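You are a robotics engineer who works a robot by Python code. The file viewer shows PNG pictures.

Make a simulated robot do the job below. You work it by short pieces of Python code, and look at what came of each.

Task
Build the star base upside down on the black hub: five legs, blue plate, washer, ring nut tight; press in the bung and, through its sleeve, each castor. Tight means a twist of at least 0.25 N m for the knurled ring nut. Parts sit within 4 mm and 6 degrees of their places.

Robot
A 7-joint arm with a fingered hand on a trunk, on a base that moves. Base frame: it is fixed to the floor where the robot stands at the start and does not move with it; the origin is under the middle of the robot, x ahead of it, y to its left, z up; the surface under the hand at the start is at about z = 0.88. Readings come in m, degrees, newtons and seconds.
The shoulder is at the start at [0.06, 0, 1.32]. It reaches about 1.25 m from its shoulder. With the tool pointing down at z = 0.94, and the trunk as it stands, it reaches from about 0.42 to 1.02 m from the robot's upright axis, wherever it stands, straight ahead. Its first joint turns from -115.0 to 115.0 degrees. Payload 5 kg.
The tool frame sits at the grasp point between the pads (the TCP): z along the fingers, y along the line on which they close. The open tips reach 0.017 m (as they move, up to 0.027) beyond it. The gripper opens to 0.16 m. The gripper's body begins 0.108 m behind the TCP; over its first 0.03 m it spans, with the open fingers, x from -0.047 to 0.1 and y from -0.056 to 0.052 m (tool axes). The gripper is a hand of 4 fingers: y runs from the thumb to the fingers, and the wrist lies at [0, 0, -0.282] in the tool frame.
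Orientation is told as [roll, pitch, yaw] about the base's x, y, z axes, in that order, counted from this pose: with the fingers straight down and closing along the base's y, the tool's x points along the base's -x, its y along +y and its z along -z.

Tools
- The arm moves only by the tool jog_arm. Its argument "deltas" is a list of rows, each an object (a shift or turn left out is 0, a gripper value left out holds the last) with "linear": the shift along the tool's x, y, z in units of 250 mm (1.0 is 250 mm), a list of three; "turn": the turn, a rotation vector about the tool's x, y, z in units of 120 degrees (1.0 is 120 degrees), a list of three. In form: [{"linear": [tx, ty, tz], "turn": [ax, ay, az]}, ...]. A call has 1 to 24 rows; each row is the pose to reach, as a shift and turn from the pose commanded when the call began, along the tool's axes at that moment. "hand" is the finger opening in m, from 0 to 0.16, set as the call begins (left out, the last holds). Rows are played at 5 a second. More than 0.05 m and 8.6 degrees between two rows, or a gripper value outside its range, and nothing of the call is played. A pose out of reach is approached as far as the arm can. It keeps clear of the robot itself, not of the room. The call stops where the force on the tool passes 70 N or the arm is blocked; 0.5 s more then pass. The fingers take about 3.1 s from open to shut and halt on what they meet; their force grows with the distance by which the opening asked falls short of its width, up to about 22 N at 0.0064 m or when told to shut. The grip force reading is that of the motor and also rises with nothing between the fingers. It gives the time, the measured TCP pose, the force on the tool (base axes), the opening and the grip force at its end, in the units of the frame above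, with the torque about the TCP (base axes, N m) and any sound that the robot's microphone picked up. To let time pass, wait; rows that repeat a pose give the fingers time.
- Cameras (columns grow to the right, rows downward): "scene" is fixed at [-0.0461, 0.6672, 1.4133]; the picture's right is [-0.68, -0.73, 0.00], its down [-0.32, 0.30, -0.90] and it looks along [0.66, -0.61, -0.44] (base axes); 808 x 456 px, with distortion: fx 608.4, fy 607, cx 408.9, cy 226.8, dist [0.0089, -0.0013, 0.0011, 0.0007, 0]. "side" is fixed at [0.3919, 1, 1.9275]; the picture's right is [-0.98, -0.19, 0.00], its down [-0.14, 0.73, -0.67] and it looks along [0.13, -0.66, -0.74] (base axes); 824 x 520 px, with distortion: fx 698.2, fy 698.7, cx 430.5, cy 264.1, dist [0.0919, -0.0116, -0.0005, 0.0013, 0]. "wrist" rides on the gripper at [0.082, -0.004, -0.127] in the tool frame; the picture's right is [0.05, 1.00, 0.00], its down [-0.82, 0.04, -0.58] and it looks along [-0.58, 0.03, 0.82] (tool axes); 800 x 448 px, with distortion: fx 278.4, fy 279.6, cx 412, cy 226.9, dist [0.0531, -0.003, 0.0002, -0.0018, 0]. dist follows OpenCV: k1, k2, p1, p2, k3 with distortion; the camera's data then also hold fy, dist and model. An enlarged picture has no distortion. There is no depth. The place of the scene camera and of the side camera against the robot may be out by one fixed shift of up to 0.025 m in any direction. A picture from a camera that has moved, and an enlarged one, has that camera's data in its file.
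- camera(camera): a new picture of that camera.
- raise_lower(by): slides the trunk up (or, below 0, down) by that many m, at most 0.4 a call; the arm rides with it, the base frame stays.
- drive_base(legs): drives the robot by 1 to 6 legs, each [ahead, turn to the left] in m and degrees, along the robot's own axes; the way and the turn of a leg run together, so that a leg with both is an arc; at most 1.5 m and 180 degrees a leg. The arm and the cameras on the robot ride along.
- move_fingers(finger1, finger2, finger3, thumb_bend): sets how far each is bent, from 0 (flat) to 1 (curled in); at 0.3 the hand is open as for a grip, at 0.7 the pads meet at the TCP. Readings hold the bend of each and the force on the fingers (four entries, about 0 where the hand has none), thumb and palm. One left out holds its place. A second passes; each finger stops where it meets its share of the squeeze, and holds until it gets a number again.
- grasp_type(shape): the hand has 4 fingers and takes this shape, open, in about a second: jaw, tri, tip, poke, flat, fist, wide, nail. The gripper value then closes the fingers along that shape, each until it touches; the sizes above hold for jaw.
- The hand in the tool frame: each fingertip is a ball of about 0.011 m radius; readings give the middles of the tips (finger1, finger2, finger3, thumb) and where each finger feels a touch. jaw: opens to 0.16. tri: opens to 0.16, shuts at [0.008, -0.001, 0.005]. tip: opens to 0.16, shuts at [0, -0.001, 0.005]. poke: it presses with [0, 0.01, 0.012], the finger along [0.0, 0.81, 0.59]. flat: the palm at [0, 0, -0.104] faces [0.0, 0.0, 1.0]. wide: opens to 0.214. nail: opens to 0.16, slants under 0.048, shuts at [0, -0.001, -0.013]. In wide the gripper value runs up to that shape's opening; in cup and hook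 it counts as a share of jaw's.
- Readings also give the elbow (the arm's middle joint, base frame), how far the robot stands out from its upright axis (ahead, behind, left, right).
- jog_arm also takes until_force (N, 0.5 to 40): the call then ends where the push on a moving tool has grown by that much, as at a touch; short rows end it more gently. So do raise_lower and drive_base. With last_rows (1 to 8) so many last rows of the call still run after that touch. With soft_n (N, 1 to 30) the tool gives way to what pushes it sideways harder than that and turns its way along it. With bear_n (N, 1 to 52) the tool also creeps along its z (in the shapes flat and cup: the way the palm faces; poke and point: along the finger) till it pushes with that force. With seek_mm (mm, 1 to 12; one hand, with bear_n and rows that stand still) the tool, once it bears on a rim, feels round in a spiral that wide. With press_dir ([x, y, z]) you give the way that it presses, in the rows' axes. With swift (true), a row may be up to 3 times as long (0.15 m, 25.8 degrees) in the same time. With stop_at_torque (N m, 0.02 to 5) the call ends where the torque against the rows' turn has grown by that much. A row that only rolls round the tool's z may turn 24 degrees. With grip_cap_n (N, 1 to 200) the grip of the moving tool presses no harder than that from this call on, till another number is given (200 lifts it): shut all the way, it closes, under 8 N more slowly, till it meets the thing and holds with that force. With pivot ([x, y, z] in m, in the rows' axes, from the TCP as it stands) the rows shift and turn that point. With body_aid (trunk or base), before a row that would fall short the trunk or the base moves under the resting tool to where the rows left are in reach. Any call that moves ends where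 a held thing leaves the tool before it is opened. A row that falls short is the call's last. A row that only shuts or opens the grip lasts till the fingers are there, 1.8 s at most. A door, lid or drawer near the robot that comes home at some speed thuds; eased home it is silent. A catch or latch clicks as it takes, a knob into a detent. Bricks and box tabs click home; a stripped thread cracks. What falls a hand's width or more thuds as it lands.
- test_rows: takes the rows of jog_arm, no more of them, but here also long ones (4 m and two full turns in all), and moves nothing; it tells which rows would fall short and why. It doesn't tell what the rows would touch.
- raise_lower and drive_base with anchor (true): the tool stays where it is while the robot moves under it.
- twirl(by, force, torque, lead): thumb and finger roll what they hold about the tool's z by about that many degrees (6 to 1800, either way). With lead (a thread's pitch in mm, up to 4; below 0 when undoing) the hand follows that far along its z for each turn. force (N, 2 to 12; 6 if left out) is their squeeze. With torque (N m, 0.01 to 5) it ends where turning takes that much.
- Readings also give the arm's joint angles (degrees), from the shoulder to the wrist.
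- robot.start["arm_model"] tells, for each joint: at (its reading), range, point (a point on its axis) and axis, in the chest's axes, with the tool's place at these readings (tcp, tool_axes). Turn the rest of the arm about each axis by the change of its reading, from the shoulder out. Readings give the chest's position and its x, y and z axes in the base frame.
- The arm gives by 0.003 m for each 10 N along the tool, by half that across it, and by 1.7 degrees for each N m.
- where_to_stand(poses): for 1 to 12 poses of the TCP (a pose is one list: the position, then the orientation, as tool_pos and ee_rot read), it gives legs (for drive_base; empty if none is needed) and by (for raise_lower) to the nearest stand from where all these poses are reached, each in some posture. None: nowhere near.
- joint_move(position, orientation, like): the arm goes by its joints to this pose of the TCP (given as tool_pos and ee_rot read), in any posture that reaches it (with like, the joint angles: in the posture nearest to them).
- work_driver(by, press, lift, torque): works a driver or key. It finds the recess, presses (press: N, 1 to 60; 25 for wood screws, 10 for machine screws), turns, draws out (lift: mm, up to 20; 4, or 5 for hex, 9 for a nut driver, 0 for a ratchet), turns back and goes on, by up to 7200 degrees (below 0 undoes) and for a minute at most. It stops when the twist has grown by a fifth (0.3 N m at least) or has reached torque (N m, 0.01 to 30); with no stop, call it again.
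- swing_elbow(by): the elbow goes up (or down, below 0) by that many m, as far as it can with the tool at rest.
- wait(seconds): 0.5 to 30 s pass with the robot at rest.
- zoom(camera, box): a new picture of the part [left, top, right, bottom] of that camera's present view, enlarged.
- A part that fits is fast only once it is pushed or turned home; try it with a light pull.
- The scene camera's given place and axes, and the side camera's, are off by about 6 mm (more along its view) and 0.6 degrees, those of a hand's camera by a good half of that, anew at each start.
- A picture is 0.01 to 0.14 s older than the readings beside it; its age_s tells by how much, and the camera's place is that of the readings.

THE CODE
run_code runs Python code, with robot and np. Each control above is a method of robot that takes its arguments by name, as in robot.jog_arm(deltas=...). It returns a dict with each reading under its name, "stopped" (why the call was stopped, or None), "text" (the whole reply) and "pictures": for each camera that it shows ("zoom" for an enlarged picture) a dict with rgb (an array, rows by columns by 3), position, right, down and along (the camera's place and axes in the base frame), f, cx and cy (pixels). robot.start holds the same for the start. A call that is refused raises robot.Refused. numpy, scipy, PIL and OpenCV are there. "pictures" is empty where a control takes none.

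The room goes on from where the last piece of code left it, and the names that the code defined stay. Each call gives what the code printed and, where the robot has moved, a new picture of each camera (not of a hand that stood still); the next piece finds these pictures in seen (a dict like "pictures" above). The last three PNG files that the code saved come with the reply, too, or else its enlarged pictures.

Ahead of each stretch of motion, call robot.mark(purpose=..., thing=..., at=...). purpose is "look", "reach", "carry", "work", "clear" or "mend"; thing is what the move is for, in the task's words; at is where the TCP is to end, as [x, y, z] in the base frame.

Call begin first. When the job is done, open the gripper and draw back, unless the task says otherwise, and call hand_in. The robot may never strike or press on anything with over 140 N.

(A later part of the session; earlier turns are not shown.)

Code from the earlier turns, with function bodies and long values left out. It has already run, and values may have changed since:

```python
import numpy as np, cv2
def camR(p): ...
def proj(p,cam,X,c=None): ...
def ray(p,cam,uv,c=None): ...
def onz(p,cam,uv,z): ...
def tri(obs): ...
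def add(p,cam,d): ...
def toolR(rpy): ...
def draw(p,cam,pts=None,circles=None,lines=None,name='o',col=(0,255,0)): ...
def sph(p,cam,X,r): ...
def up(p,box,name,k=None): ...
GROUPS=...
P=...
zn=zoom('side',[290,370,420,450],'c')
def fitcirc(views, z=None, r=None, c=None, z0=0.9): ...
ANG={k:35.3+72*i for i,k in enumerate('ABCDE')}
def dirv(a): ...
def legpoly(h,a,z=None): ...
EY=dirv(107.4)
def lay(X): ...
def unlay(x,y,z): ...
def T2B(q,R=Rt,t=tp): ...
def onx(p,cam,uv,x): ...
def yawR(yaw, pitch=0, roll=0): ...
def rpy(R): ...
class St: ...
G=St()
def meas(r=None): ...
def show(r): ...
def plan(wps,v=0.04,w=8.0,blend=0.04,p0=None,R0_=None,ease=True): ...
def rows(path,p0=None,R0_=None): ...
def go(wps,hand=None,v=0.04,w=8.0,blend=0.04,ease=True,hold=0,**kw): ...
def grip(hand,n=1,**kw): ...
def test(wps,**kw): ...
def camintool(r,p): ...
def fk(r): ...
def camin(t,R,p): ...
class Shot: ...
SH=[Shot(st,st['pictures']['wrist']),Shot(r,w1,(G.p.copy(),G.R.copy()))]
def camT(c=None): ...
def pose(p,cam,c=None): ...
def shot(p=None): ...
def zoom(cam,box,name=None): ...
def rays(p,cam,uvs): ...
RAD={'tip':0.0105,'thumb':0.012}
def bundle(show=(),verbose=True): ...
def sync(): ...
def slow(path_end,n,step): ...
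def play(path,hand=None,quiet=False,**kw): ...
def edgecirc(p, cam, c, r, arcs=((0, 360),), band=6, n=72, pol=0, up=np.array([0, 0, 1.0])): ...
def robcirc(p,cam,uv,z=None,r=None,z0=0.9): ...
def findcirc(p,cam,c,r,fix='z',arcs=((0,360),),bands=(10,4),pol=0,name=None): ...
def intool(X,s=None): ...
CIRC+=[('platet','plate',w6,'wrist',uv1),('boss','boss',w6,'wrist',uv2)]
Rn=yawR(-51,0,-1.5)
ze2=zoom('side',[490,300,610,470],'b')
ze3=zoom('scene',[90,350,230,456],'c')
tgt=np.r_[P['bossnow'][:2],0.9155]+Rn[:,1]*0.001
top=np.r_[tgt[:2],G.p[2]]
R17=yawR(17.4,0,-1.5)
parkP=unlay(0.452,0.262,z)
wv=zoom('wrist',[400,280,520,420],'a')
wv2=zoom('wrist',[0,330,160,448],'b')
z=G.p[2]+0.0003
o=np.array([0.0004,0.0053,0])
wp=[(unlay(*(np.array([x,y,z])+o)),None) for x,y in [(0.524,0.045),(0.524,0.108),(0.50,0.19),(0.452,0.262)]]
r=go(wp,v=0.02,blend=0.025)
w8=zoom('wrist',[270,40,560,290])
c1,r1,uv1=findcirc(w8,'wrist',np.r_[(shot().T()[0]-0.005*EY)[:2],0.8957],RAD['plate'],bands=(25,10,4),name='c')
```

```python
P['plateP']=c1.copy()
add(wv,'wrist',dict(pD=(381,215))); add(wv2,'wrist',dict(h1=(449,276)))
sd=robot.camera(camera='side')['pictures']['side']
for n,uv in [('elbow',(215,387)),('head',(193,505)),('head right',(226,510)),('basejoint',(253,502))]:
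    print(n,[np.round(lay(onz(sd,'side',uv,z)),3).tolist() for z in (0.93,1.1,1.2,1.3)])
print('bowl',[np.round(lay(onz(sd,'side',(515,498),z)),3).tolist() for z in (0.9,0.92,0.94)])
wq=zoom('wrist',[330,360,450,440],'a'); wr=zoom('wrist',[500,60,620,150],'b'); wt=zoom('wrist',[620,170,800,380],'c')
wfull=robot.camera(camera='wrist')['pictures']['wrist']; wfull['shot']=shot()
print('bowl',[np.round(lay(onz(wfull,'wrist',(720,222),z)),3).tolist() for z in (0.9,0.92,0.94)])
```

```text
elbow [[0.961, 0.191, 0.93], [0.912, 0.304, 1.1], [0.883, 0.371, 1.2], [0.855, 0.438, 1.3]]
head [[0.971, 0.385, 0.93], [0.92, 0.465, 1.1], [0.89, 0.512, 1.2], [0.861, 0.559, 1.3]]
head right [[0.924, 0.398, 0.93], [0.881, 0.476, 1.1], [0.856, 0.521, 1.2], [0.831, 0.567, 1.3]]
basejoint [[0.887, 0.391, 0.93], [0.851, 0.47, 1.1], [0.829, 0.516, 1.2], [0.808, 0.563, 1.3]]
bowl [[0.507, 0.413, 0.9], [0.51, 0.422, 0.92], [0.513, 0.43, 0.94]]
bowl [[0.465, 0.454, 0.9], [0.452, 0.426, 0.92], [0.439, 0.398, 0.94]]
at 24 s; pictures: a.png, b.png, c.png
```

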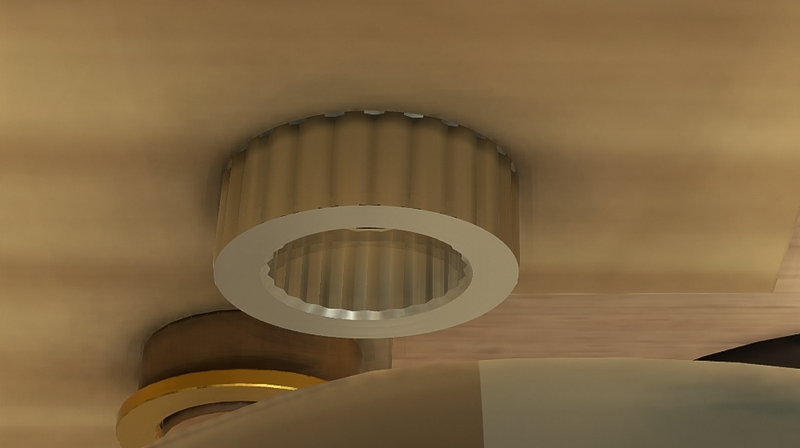

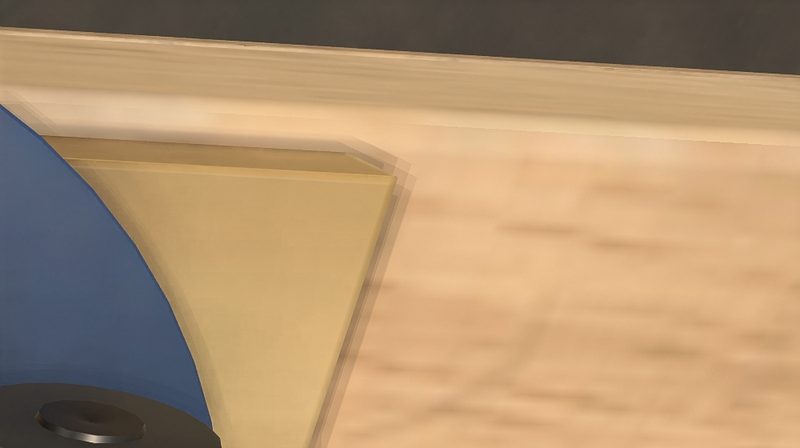

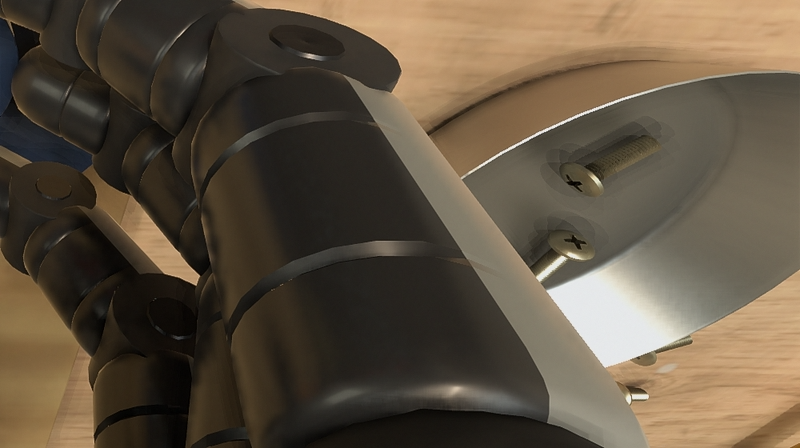

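```python
add(wr,'wrist',dict(cFL=(397,176))); add(ze2,'side',dict(cFL=(474,447)))
add(wq,'wrist',dict(cBL=(775,292))); add(ze3,'scene',dict(cBL=(194,231),notch=(424,69))); add(zn,'side',dict(notch=(351,341)))
GROUPS[-1]=['notch','corn','cFL','cBL']
CIRC+=[('nut','nut',wq,'wrist',[(213,273),(519,272),(367,205),(367,338),(260,225),(475,224)])]
bundle(['nut','cBL','cFL','notch','pD','h1','post'])
sync()
robot.mark(purpose='clear',thing='blue plate',at=(G.p+[0,0,0.03]).tolist())
r=grip(0.066,n=1,grip_cap_n=200)
tgt=np.r_[P['nut'][:2],P['notch'][2]+0.02+0.035]
robot.mark(purpose='reach',thing='ring nut',at=tgt.tolist())
r=go([(G.p+[0,0,0.045],yawR(17.4,0,-1)),(tgt+[0,0,0.012],None),(tgt,None)],blend=0.025)
w8=zoom('wrist',[300,80,560,280])
c1,r1,uv1=findcirc(w8,'wrist',P['nut'],RAD['nut'],bands=(14,6,4),name='c'); print(lay(c1),r1,intool(c1),lay(G.p),lay(shot().T()[0]))
```

```text
scene [12.9  7.6 -9. ] [-0.24  0.51 -0.05]
side [  1.5   7.9 -16.1] [-0.07 -0.28 -0.36]
wrist [-2.1 -1.4  3.3] [-0.41  0.45 -0.21]
wrist sd [0.5 0.5 0.9] [0.1  0.12 0.11] rms 0.46 max 2.2
{'tip': np.float64(10.7), 'thumb': np.float64(12.8), 'boss': np.float64(26.8), 'plate': np.float64(67.8), 'nut': np.float64(27.6), 'wash': np.float64(26.7), 'postin': np.float64(14.0)}
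shots [([0.1, 0.5, 0.1], [0.0, -0.01, 0.04]), ([0.1, -0.6, -0.1], [-0.01, -0.0, -0.03]), ([0.0, 0.2, 0.0], [0.0, -0.0, 0.01]), ([0.1, 0.1, -0.3], [0.02, 0.04, 0.0])]
nut [0.5972 0.4523 0.9085] [1.1 0.9 1.2]
cBL [0.6187 0.5476 0.8924] [1.3 1.1 1.2]
cFL [0.282  0.4404 0.8924] [0.8 0.9 1.2]
notch [0.6434 0.4714 0.8925] [1.1 1.  1.2]
pD [0.5998 0.2247 0.9257] [0.7 0.6 1.1]
h1 [0.7301 0.0051 0.9317] [0.9 0.7 1.1]
post [0.6162 0.2761 0.9677] [0.9 0.8 1.1]
t 26.6 stop: None | pos [0.355, 0.3914, 0.9165] rot [1.4, -0.2, 17.3] | F [-0.2, 0.6, -1.0] T [-0.03, 0.0, 0.02] | w 0.0722 grip 0.1 ff [0.1, 0.1, 0.0, 0.1, 0.0, 0.0]
   > mean force: [0.16, -0.35, 0.5]
   > joints allow a turn about the tool's z of: [300.0, -190.0]
t 29.2 stop: None | pos [0.5961, 0.4541, 0.9461] rot [0.7, -0.2, 17.3] | F [-0.2, 0.7, 0.0] T [0.01, -0.01, 0.01] | w 0.0664 grip 0.0 ff [0.1, 0.1, 0.0, 0.1, 0.1, 0.1]
   > joints allow a turn about the tool's z of: [280.0, -150.0]
[0.7047 0.2523 0.9085] 0.027614799860355466 [-0.0001 -0.0028  0.0381] [0.7051 0.253  0.9475] [0.7045 0.2546 0.9465]
at 29 s; pictures: scene, wrist, side, c.png
```

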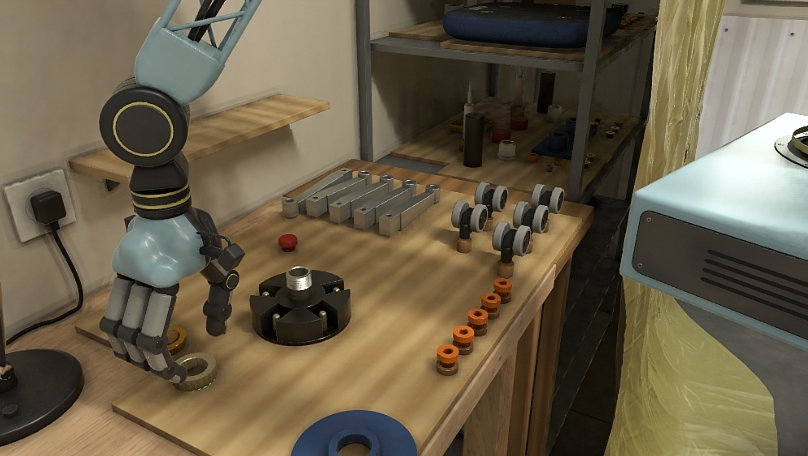

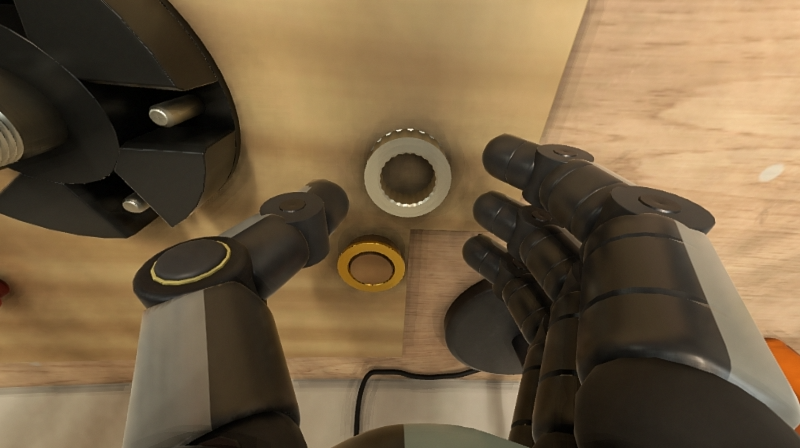

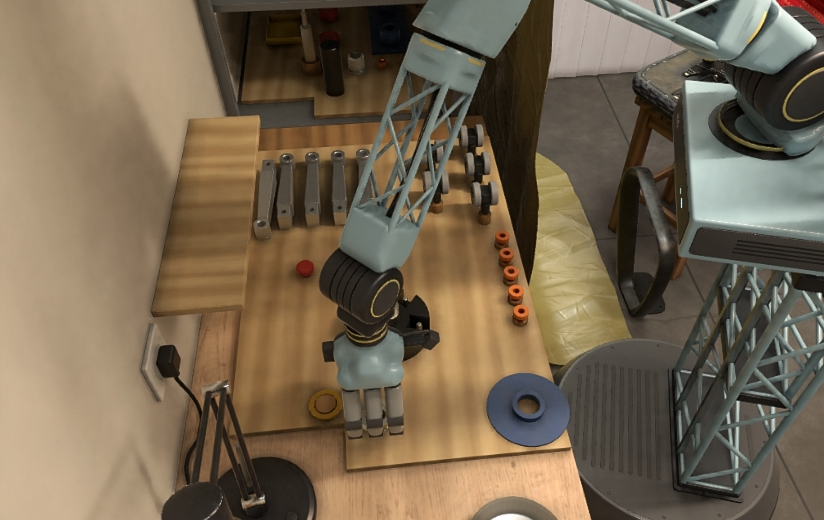

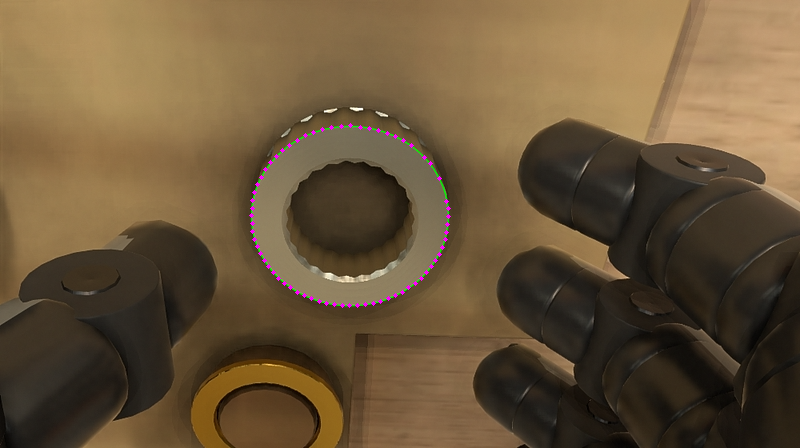

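```python
CIRC+=[('nut','nut',w8,'wrist',uv1)]
add(w8,'wrist',dict(notch=(355,333)))
w9=zoom('wrist',[310,215,450,305])
cw,rw,uvw=findcirc(w9,'wrist',P['wash'],RAD['wash'],bands=(12,5,3),name='a'); print(lay(cw),rw,lay(P['wash']))
wp_=zoom('wrist',[70,70,250,240],'b')
print(proj(wp_,'wrist',[P['pA'],P['pB']]))
```

```text
[0.7848 0.2269 0.9067] 0.026885872277675048 [0.7852 0.2273 0.9067]
[[320.453  363.4238]
 [391.4214 131.3772]]
at 29 s; pictures: a.png, b.png
```

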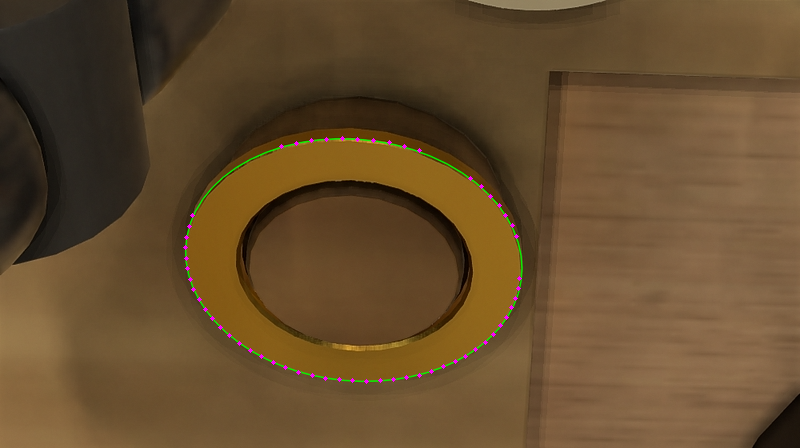

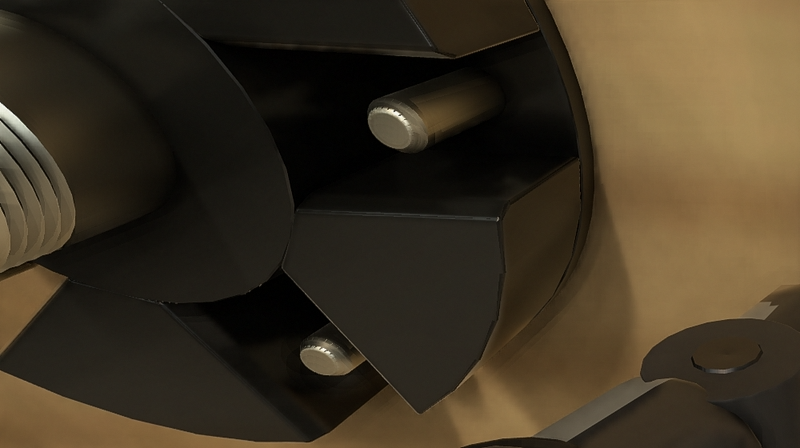

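```python
add(wp_,'wrist',dict(pB=(390,129),pA=(319,360))); CIRC+=[('wash','wash',w9,'wrist',uvw)]; add(w9,'wrist',dict(notch=(549,71)))
bundle(['nut','cBL','wash','pA','pB','post'])
sync(); ZT=P['notch'][2]
tgt=np.r_[P['nut'][:2],ZT+0.0205]+G.R[:,1]*0.001
robot.mark(purpose='reach',thing='ring nut',at=tgt.tolist())
r=go([(tgt+[0,0,0.018],None),(tgt,None)],v=0.012,blend=0.01)
r=grip(0.0,n=1,grip_cap_n=8)
print(r['fingertips'])
w8=zoom('wrist',[300,100,560,280])
c1,r1,uv1=findcirc(w8,'wrist',P['nut'],RAD['nut'],bands=(14,6,4),name='c'); print(lay(c1),r1,intool(c1),lay(G.p),lay(shot().T()[0]),lay(P['cBL']))
```

```text
scene [13.4  7.3 -9.5] [-0.23  0.52 -0.03]
side [  1.5   7.3 -16.9] [-0.06 -0.28 -0.34]
wrist [-2.2 -1.3  3.3] [-0.37  0.41 -0.22]
wrist sd [0.5 0.5 0.9] [0.09 0.1  0.09] rms 0.42 max 2.1
{'tip': np.float64(10.7), 'thumb': np.float64(12.8), 'boss': np.float64(26.8), 'plate': np.float64(67.7), 'nut': np.float64(27.6), 'wash': np.float64(26.8), 'postin': np.float64(14.0)}
shots [([0.1, -0.6, -0.1], [-0.01, -0.01, -0.03]), ([0.0, 0.1, 0.0], [0.01, 0.0, 0.0]), ([0.2, -0.1, -0.3], [0.04, 0.02, -0.01]), ([0.1, 0.3, 0.2], [-0.04, 0.03, 0.02])]
nut [0.5972 0.4519 0.9084] [0.8 0.7 1.1]
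cBL [0.6187 0.5471 0.8923] [1.  0.9 1.1]
wash [0.681  0.4514 0.9069] [0.9 0.8 1.1]
pA [0.6604 0.3069 0.9257] [0.8 0.7 1.1]
pB [0.6002 0.327  0.9258] [0.7 0.6 1.1]
post [0.6161 0.2758 0.9677] [0.8 0.7 1.1]
t 30.8 stop: None | pos [0.5969, 0.4524, 0.9107] rot [0.7, -0.3, 17.3] | F [0.1, -0.3, -0.4] T [0.02, 0.01, 0.02] | w 0.0664 grip 0.2 ff [0.1, 0.1, 0.0, 0.0, 0.0, 0.0]
   > joints allow a turn about the tool's z of: [290.0, -150.0]
t 32.1 stop: None | pos [0.5969, 0.4524, 0.9109] rot [0.8, -0.2, 17.5] | F [0.3, -0.1, 0.3] T [0.01, 0.0, 0.0] | w 0.0471 grip 0.0 ff [0.0, 0.2, 0.0, 0.1, 0.3, 0.0]
   > mean force: [-0.09, -0.23, 0.09]
   > touch: [-, -, -, [0.0002, -0.0263, 0.0044]]
   > joints allow a turn about the tool's z of: [290.0, -150.0]
[[0.0298, 0.0282, 0.0056], [0.0005, 0.0379, 0.005], [-0.0298, 0.0277, 0.0063], [-0.0003, -0.0379, 0.0035]]
[0.7058 0.2529 0.9084] 0.027549744768739837 [-0.0009  0.0005  0.0033] [0.705  0.2536 0.9129] [0.7049 0.2524 0.9117] [0.754  0.3371 0.8923]
at 32 s; pictures: scene, wrist, side, c.png
```

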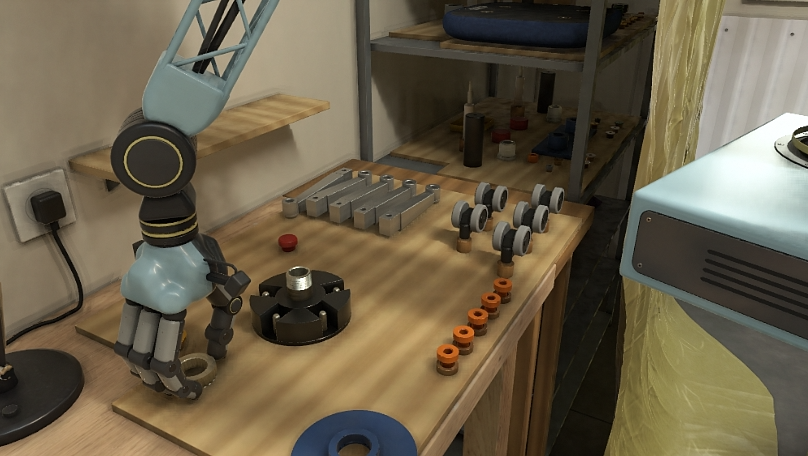

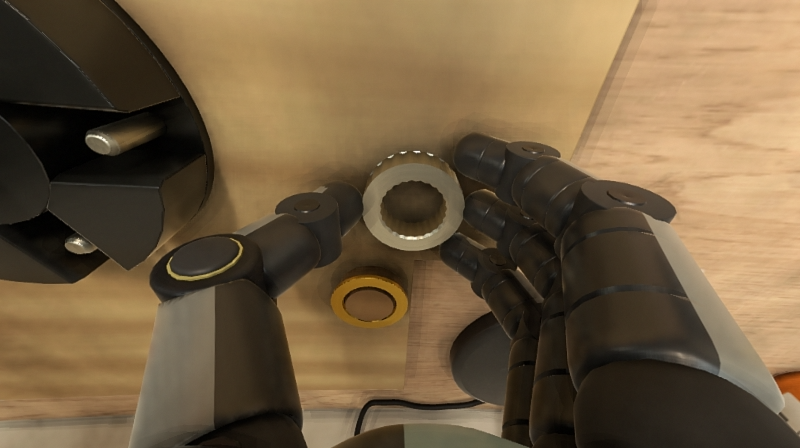

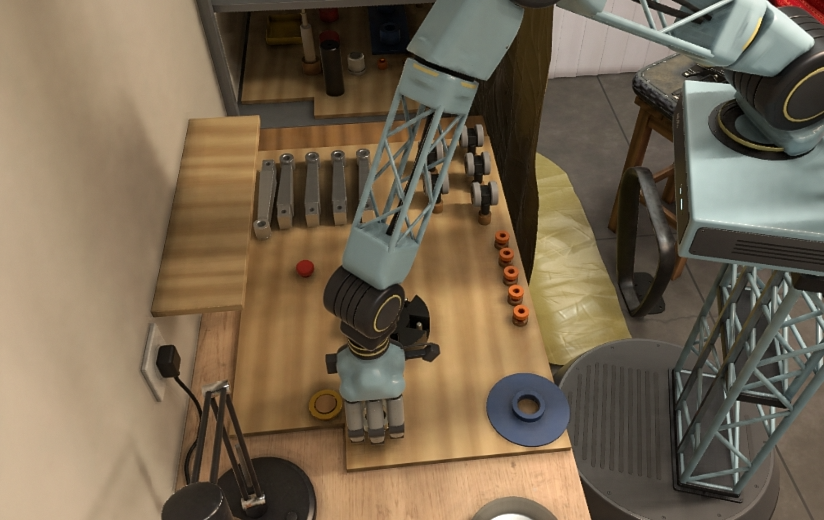

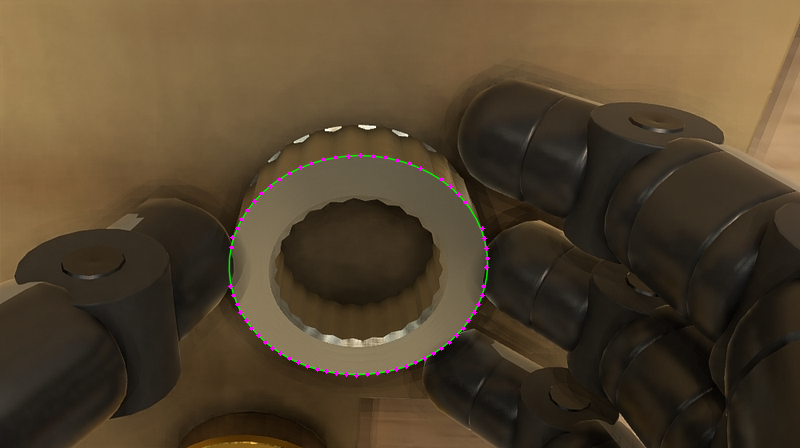

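```python
sync()
cl=lay(P['cBL']); nutP=unlay(cl[0]-0.0195,cl[1]-0.0195,G.p[2])
robot.mark(purpose='carry',thing='ring nut',at=nutP.tolist())
path=[(G.p,G.R)]*2+plan([(nutP+0.0009*G.R[:,0],None)],v=0.014)
r=play(path)
print(r['fingertips'])
w8=zoom('wrist',[300,100,560,280])
c1,r1,uv1=findcirc(w8,'wrist',np.r_[shot().T()[0][:2]-0.003*EY[:2],P['nut'][2]],RAD['nut'],bands=(16,6,4),name='c'); print(lay(c1),r1,intool(c1),lay(G.p),lay(shot().T()[0]),lay(nutP))
zs=zoom('side',[310,420,420,490],'a'); zs2=zoom('scene',[90,360,210,440],'b')
```

```text
t 34.5 stop: None | pos [0.6049, 0.5213, 0.9104] rot [0.7, -0.1, 17.4] | F [0.1, -1.2, -0.7] T [0.04, -0.06, -0.02] | w 0.0397 grip 5.7 ff [2.4, 0.1, 3.4, 0.1, 5.3, 0.0]
   > touch: [[0.0229, 0.0129, 0.0056], -, [-0.024, 0.0086, 0.0076], [0.0002, -0.0309, 0.004]]
   > joints allow a turn about the tool's z of: [280.0, -150.0]
[[0.0299, 0.0178, 0.0061], [-0.0008, 0.0341, 0.0059], [-0.0294, 0.0126, 0.007], [-0.0003, -0.0407, 0.0033]]
[0.7312 0.3124 0.9084] 0.02755648343061485 [ 0.0017 -0.0041  0.0028] [0.7336 0.3176 0.9117] [0.733  0.3164 0.9112] [0.7345 0.3176 0.9117]
at 35 s; pictures: scene, wrist, side, c.png, a.png, b.png
```

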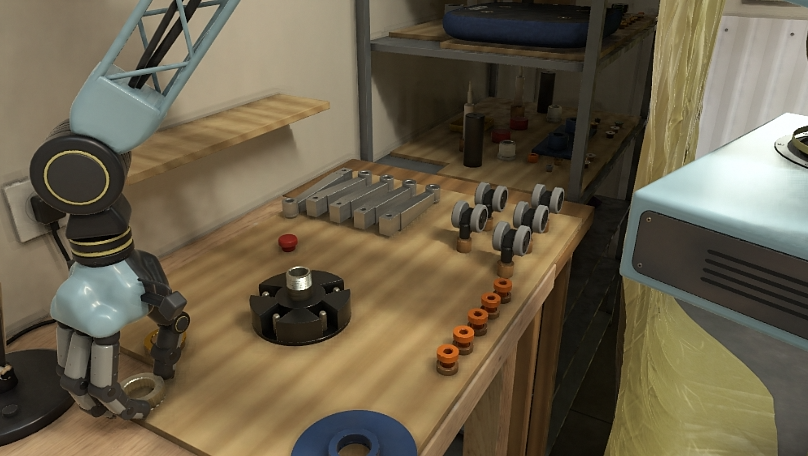

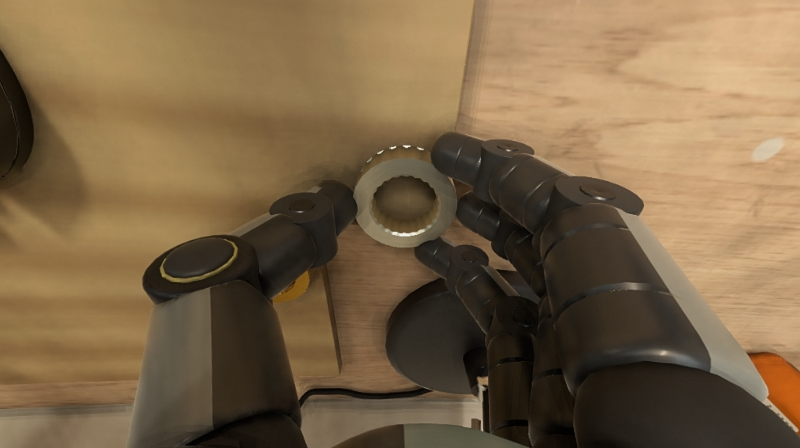

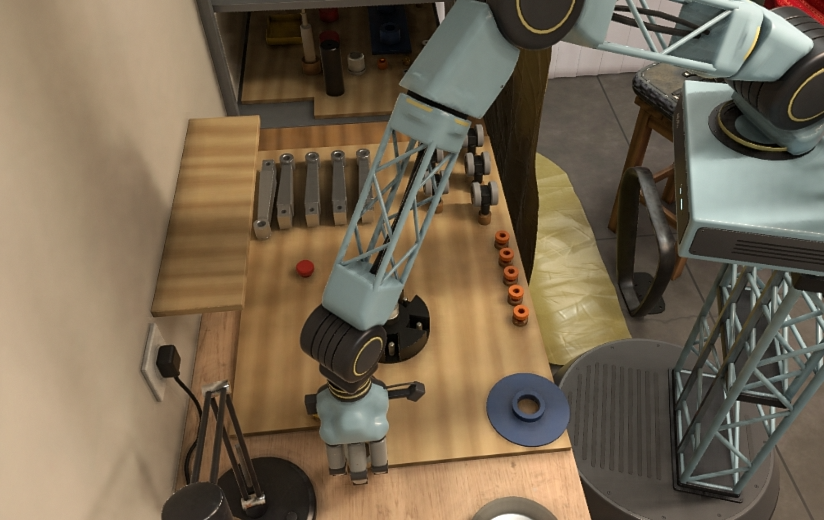

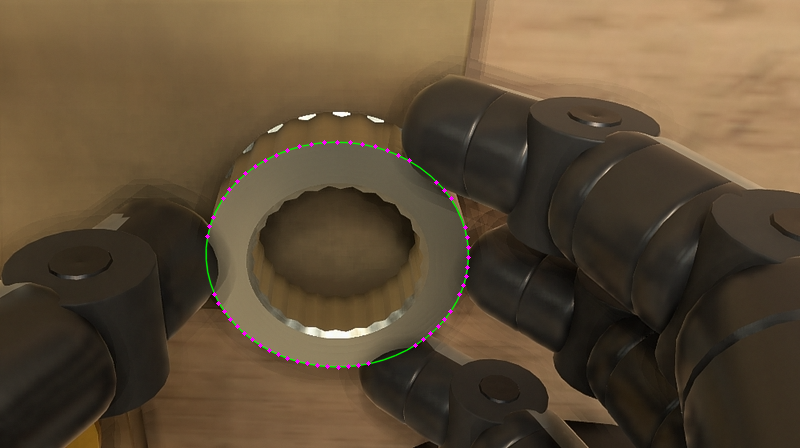

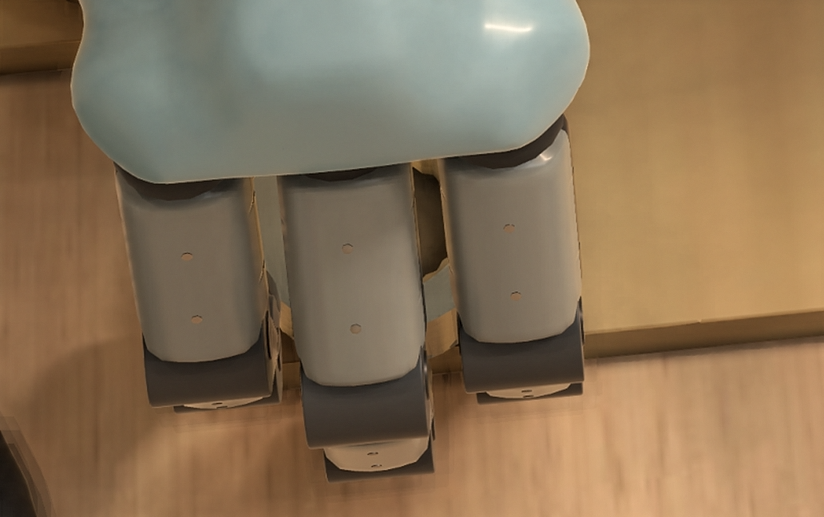

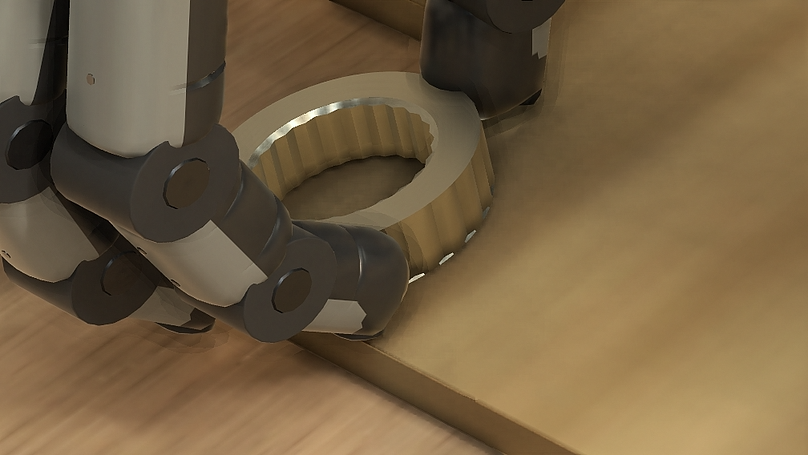

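```python
d=nutP-c1; d[2]=0; P['nutP']=c1+d
robot.mark(purpose='carry',thing='ring nut',at=(G.p+d).tolist())
r=play([(G.p+0.6*d,G.R),(G.p+d,G.R)])
robot.mark(purpose='clear',thing='ring nut',at=(G.p+[0,0,0.03]).tolist())
r=grip(0.068,n=3,grip_cap_n=200)
def legframe(i):
    h,s=P['h%d'%i],P['s%d'%i]; u=s-h; u[2]=0; u/=np.linalg.norm(u); return h,u,np.degrees(np.arctan2(u[1],u[0]))
for i in range(1,6): h,u,a=legframe(i); print(i,lay(h),lay(P['s%d'%i]),a)
UG=0.076
h,u,a=legframe(1)
Rg=yawR(a+180,0,-3.5); pre=h+UG*u; pre[2]=0.962
def testp(wps):
    r=robot.test_rows(deltas=rows([(np.array(w[0]),w[1]) for w in wps])); print(r['text'])
hubc=np.r_[np.mean([P['p'+k] for k in 'ABCDE'],0)[:2],0]
seq=[(G.p+[0,0,0.08],G.R),(pre+[0,0,0.05],Rg),(pre-[0,0,0.04],Rg)]
testp(seq)
for k,yaw in (('E',143.4),('D',71.4),('C',-0.6)):
    print(k); testp(seq+[(pre+[0,0,0.03],Rg),(hubc+0.13*dirv(ANG[k])+[0,0,0.97],yawR(yaw,0,-3.5)),(hubc+0.13*dirv(ANG[k])+[0,0,0.92],yawR(yaw,0,-3.5))])
```

```text
t 35.2 stop: None | pos [0.6053, 0.5272, 0.9109] rot [0.8, -0.2, 17.3] | F [0.5, -0.1, 0.0] T [0.04, -0.02, -0.01] | w 0.0399 grip 5.4 ff [2.1, 0.0, 4.0, 0.0, 5.2, 0.0]
   > touch: [[0.0227, 0.0133, 0.0056], -, [-0.0232, 0.0079, 0.0073], [0.0007, -0.0317, 0.0037]]
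   > joints allow a turn about the tool's z of: [270.0, -150.0]
t 37.3 stop: None | pos [0.6052, 0.5274, 0.9106] rot [0.7, -0.2, 17.3] | F [-0.2, 0.6, 0.0] T [0.01, 0.02, -0.04] | w 0.071 grip 0.1 ff [0.0, 0.0, 0.0, 0.0, 0.0, 0.1]
   > mean force: [0.5, -0.2, 0.35]
   > joints allow a turn about the tool's z of: [270.0, -150.0]
1 [ 0.6979 -0.2135  0.9317] [ 0.6985 -0.3919  0.9252] -72.4205434352334
2 [ 0.754  -0.2133  0.9316] [ 0.7546 -0.3915  0.9252] -72.38955100545013
3 [ 0.8099 -0.2132  0.9316] [ 0.8105 -0.3915  0.9252] -72.40069093303876
4 [ 0.8659 -0.2127  0.9316] [ 0.8668 -0.3912  0.9252] -72.31091495978596
5 [ 0.9042 -0.366   0.9316] [ 0.9103 -0.1886  0.9251] 105.42068219189254
every row is in reach
fingertips at the last pose, as now bent (base frame): [[0.719, -0.109, 0.92], [0.709, -0.081, 0.92], [0.701, -0.052, 0.92], [0.799, -0.052, 0.917]]
E
every row is in reach
fingertips at the last pose, as now bent (base frame): [[0.718, 0.145, 0.918], [0.693, 0.162, 0.918], [0.669, 0.181, 0.918], [0.749, 0.238, 0.914]]
D
every row is in reach
fingertips at the last pose, as now bent (base frame): [[0.522, 0.138, 0.917], [0.531, 0.167, 0.917], [0.541, 0.195, 0.917], [0.621, 0.137, 0.914]]
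C
every row is in reach
fingertips at the last pose, as now bent (base frame): [[0.456, 0.322, 0.917], [0.486, 0.323, 0.917], [0.516, 0.321, 0.917], [0.485, 0.228, 0.913]]
at 37 s; pictures: scene, wrist, side
```

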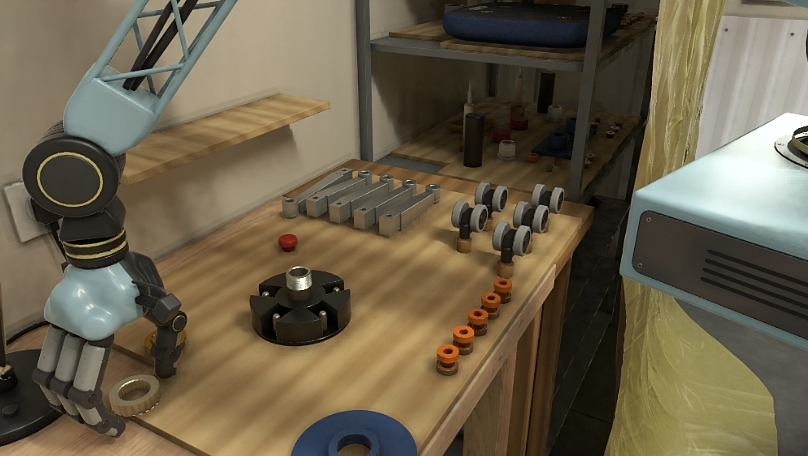

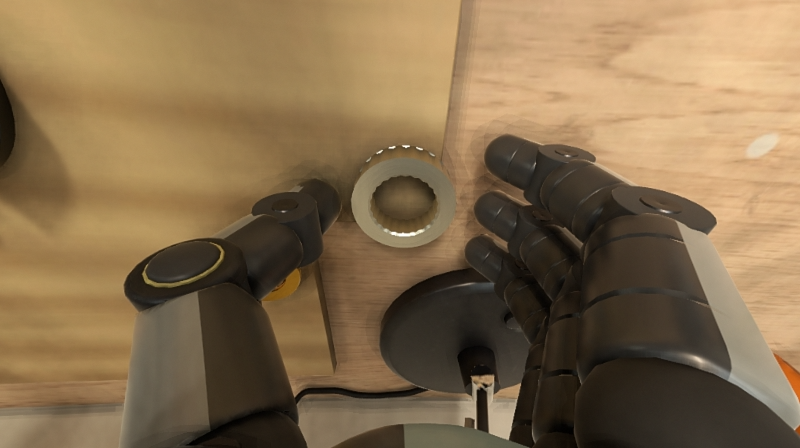

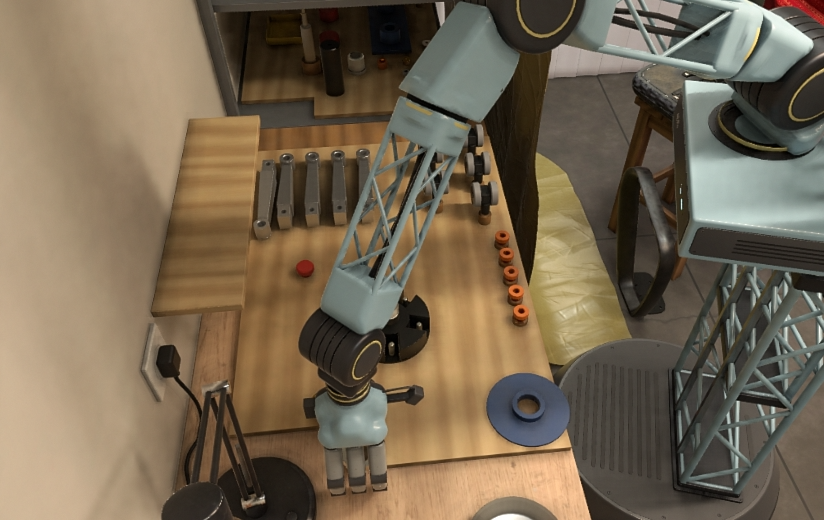

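```python
sync()
w8=zoom('wrist',[300,100,560,280])
c1,r1,uv1=findcirc(w8,'wrist',P['nutP'],RAD['nut'],bands=(10,5,4)); P['nutP']=c1; print(lay(c1),r1)
pre=h+UG*u+Rg[:,1]*0.0033; pre[2]=0.963
robot.mark(purpose='reach',thing='leg',at=pre.tolist())
r=grip_rows=None
path=plan([(G.p+[0,0,0.075],None),(unlay(0.70,0.10,1.025),yawR(55)),(pre+[0,0.02,0.05],Rg),(pre,Rg)],v=0.045,blend=0.05)
print(len(path))
r=play(path[:3]) if False else None
r=play(path,hand=0.030)
print(r['fingertips'],r['joint angles'],r['elbow'])
```

```text
[0.7331 0.3176 0.9084] 0.02763013382353419
19
t 42.2 stop: stopped in row 18: the arm was blocked (forearm on something outside); the commanded pose is now the measured one | pos [0.745, -0.0276, 1.0081] rot [3.1, 0.2, 106.3] | F [0.2, -0.3, -0.6] T [0.0, -0.01, -0.01] | w 0.031 grip 0.1 ff [0.0, 0.0, 0.0, 0.1, 0.0, 0.0]
   > joints allow a turn about the tool's z of: [360.0, -20.0]
   > the forearm leant on something, up to 60 N
   > hardest press of base, trunk or arm so far: 53 N
   > stops so far: 1
   > stopped in row 18: the arm was blocked (forearm on something outside); the commanded pose is now the measured one
[[0.0302, 0.0265, 0.0057], [-0.0004, 0.0254, 0.0061], [-0.03, 0.026, 0.0067], [-0.0004, -0.0283, 0.0044]] [29.6, 54.2, 40.3, 97.2, -45.5, 49.7, -164.4] [0.4419, -0.1836, 1.587]
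at 42 s; hardest press of base, trunk or arm so far: 53 N; pictures: scene, wrist, side, 116_zoom.png
```

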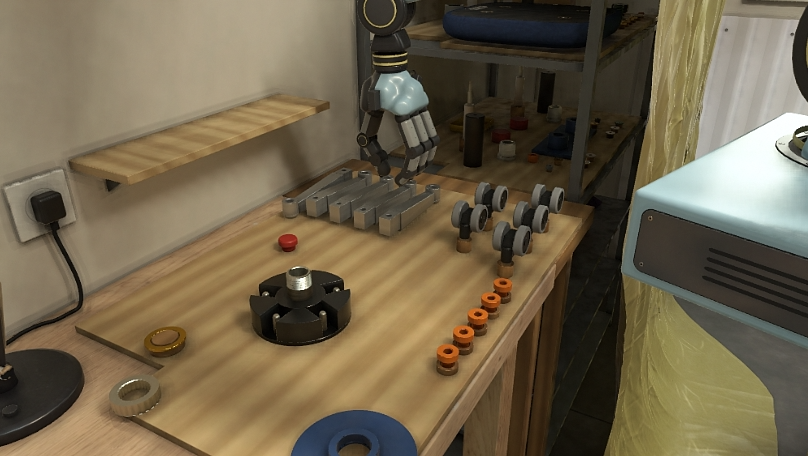

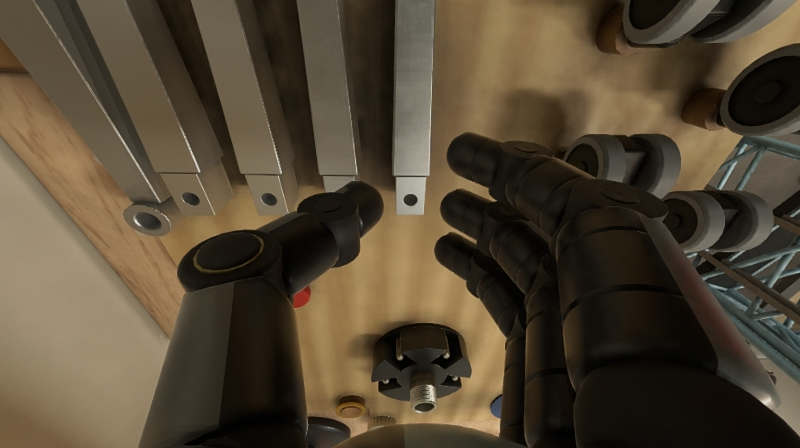

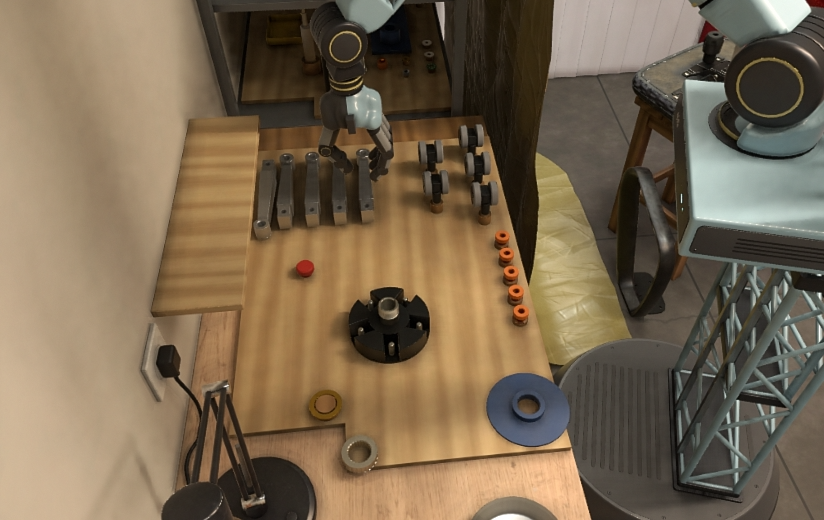

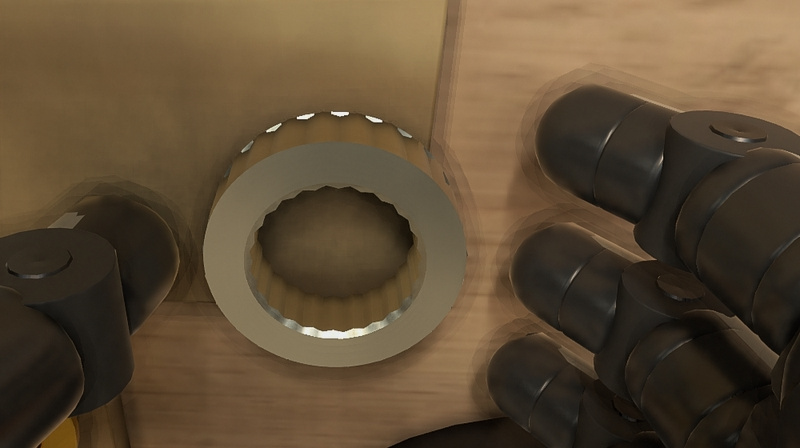

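```python
print(r['text'])
za=zoom('scene',[560,0,808,456],'a'); zb=zoom('side',[420,0,700,360],'b')
sc=robot.camera(camera='scene')['pictures']['scene']; sd=robot.camera(camera='side')['pictures']['side']
def rayxy(p,cam,uv):
    t,d=ray(p,cam,uv); return t,d
for a in [(657,10),(648,150),(725,5),(715,140)]:
    t,d=rayxy(sc,'scene',a); print('scene',a,[np.round(t+d*s,2).tolist() for s in (0.8,1.0,1.2)])
for a in [(466,10),(480,110),(553,20),(540,170),(530,290)]:
    t,d=rayxy(sd,'side',a); print('side',a,[np.round(t+d*s,2).tolist() for s in (1.3,1.5,1.7,1.9)])
```

```text
t: 42.2
tool_pos: [0.745, -0.0276, 1.0081]
ee_rot: [3.1, 0.2, 106.3]
wrist_force: [0.2, -0.3, -0.6]
wrist_torque: [0.0, -0.01, -0.01]
width: 0.031
grip_force: 0.1
shape: jaw
bend: [0.63, 0.62, 0.62, 0.62]
finger forces: [0.0, 0.0, 0.0, 0.1, 0.0, 0.0]
fingertips: [[0.0302, 0.0265, 0.0057], [-0.0004, 0.0254, 0.0061], [-0.03, 0.026, 0.0067], [-0.0004, -0.0283, 0.0044]]
joint angles: [29.6, 54.2, 40.3, 97.2, -45.5, 49.7, -164.4]
elbow: [0.4419, -0.1836, 1.587]
joints allow a turn about the tool's z of: [360.0, -20.0]
the forearm leant on something, up to 60 N
trunk travel left (down, up): [-0.675, 0.315]
robot x, y, heading: [0.0036, -0.0003, 0.1]
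stands out: [0.829, 0.31, 0.35, 0.35]
chest position: [-0.0006, -0.0008, 1.32]
chest axes: [[1.0, -0.0001, 0.0001], [0.0001, 1.0, 0.0003], [-0.0001, -0.0003, 1.0]]
hardest press of base, trunk or arm so far: 53 N
stops so far: 1
stopped in row 18: the arm was blocked (forearm on something outside); the commanded pose is now the measured one
scene (657, 10) [[0.31, -0.04, 1.32], [0.4, -0.22, 1.3], [0.48, -0.4, 1.28]]
scene (648, 150) [[0.28, -0.02, 1.16], [0.36, -0.2, 1.1], [0.44, -0.37, 1.04]]
scene (725, 5) [[0.25, -0.07, 1.33], [0.32, -0.26, 1.31], [0.39, -0.44, 1.29]]
scene (715, 140) [[0.22, -0.05, 1.19], [0.28, -0.23, 1.13], [0.35, -0.42, 1.08]]
side (466, 10) [[0.56, -0.13, 1.3], [0.59, -0.3, 1.21], [0.61, -0.48, 1.11], [0.64, -0.65, 1.02]]
side (480, 110) [[0.52, -0.05, 1.16], [0.53, -0.21, 1.04], [0.55, -0.37, 0.93], [0.57, -0.53, 0.81]]
side (553, 20) [[0.41, -0.14, 1.29], [0.41, -0.31, 1.2], [0.42, -0.49, 1.1], [0.42, -0.66, 1.01]]
side (540, 170) [[0.39, 0.01, 1.08], [0.39, -0.15, 0.95], [0.39, -0.3, 0.83], [0.39, -0.46, 0.7]]
side (530, 290) [[0.38, 0.16, 0.93], [0.38, 0.03, 0.77], [0.37, -0.1, 0.62], [0.37, -0.23, 0.47]]
at 42 s; hardest press of base, trunk or arm so far: 53 N; pictures: a.png, b.png
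```

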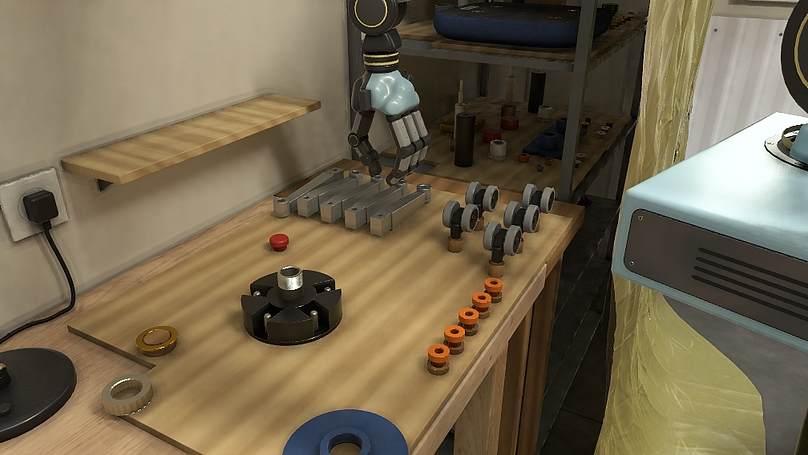

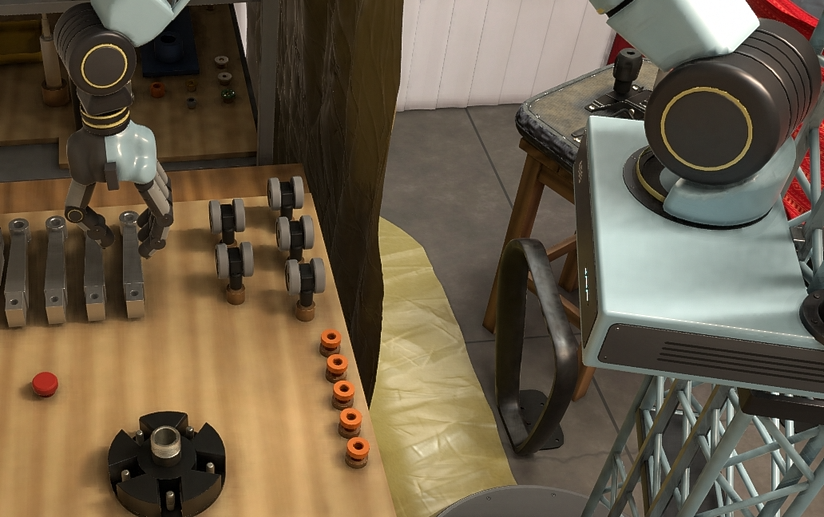

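```python
wa=zoom('wrist',[110,160,300,250],'a'); wb=zoom('wrist',[350,150,470,240],'b'); wc=zoom('wrist',[320,310,500,430],'c')
print(proj(wa,'wrist',[P['s5'],P['h4'],P['h3']]),proj(wb,'wrist',[P['h1'],P['t1'],P['t2'],P['b1'],P['b2']]),proj(wc,'wrist',[P['p'+k] for k in 'ABCDE']+[P['post']]))
print(SH[-1].ts)
```

```text
[[147.723  290.334 ]
 [327.0793 195.7103]
 [661.5468 194.8875]] [[401.9147 245.6129]
 [467.5647 322.1043]
 [330.3678 320.5359]
 [497.0144 126.3795]
 [317.2827 126.1704]] [[307.9694 272.118 ]
 [436.8078 313.1251]
 [573.3787 261.6207]
 [539.4584 177.9661]
 [360.6699 183.6594]
 [455.4395 367.2365]]
[[ 0.745  -0.0276  1.0081]
 [ 0.7452 -0.0288  1.0095]
 [ 0.7444 -0.0276  1.0094]]
at 42 s; hardest press of base, trunk or arm so far: 53 N; pictures: a.png, b.png, c.png
```

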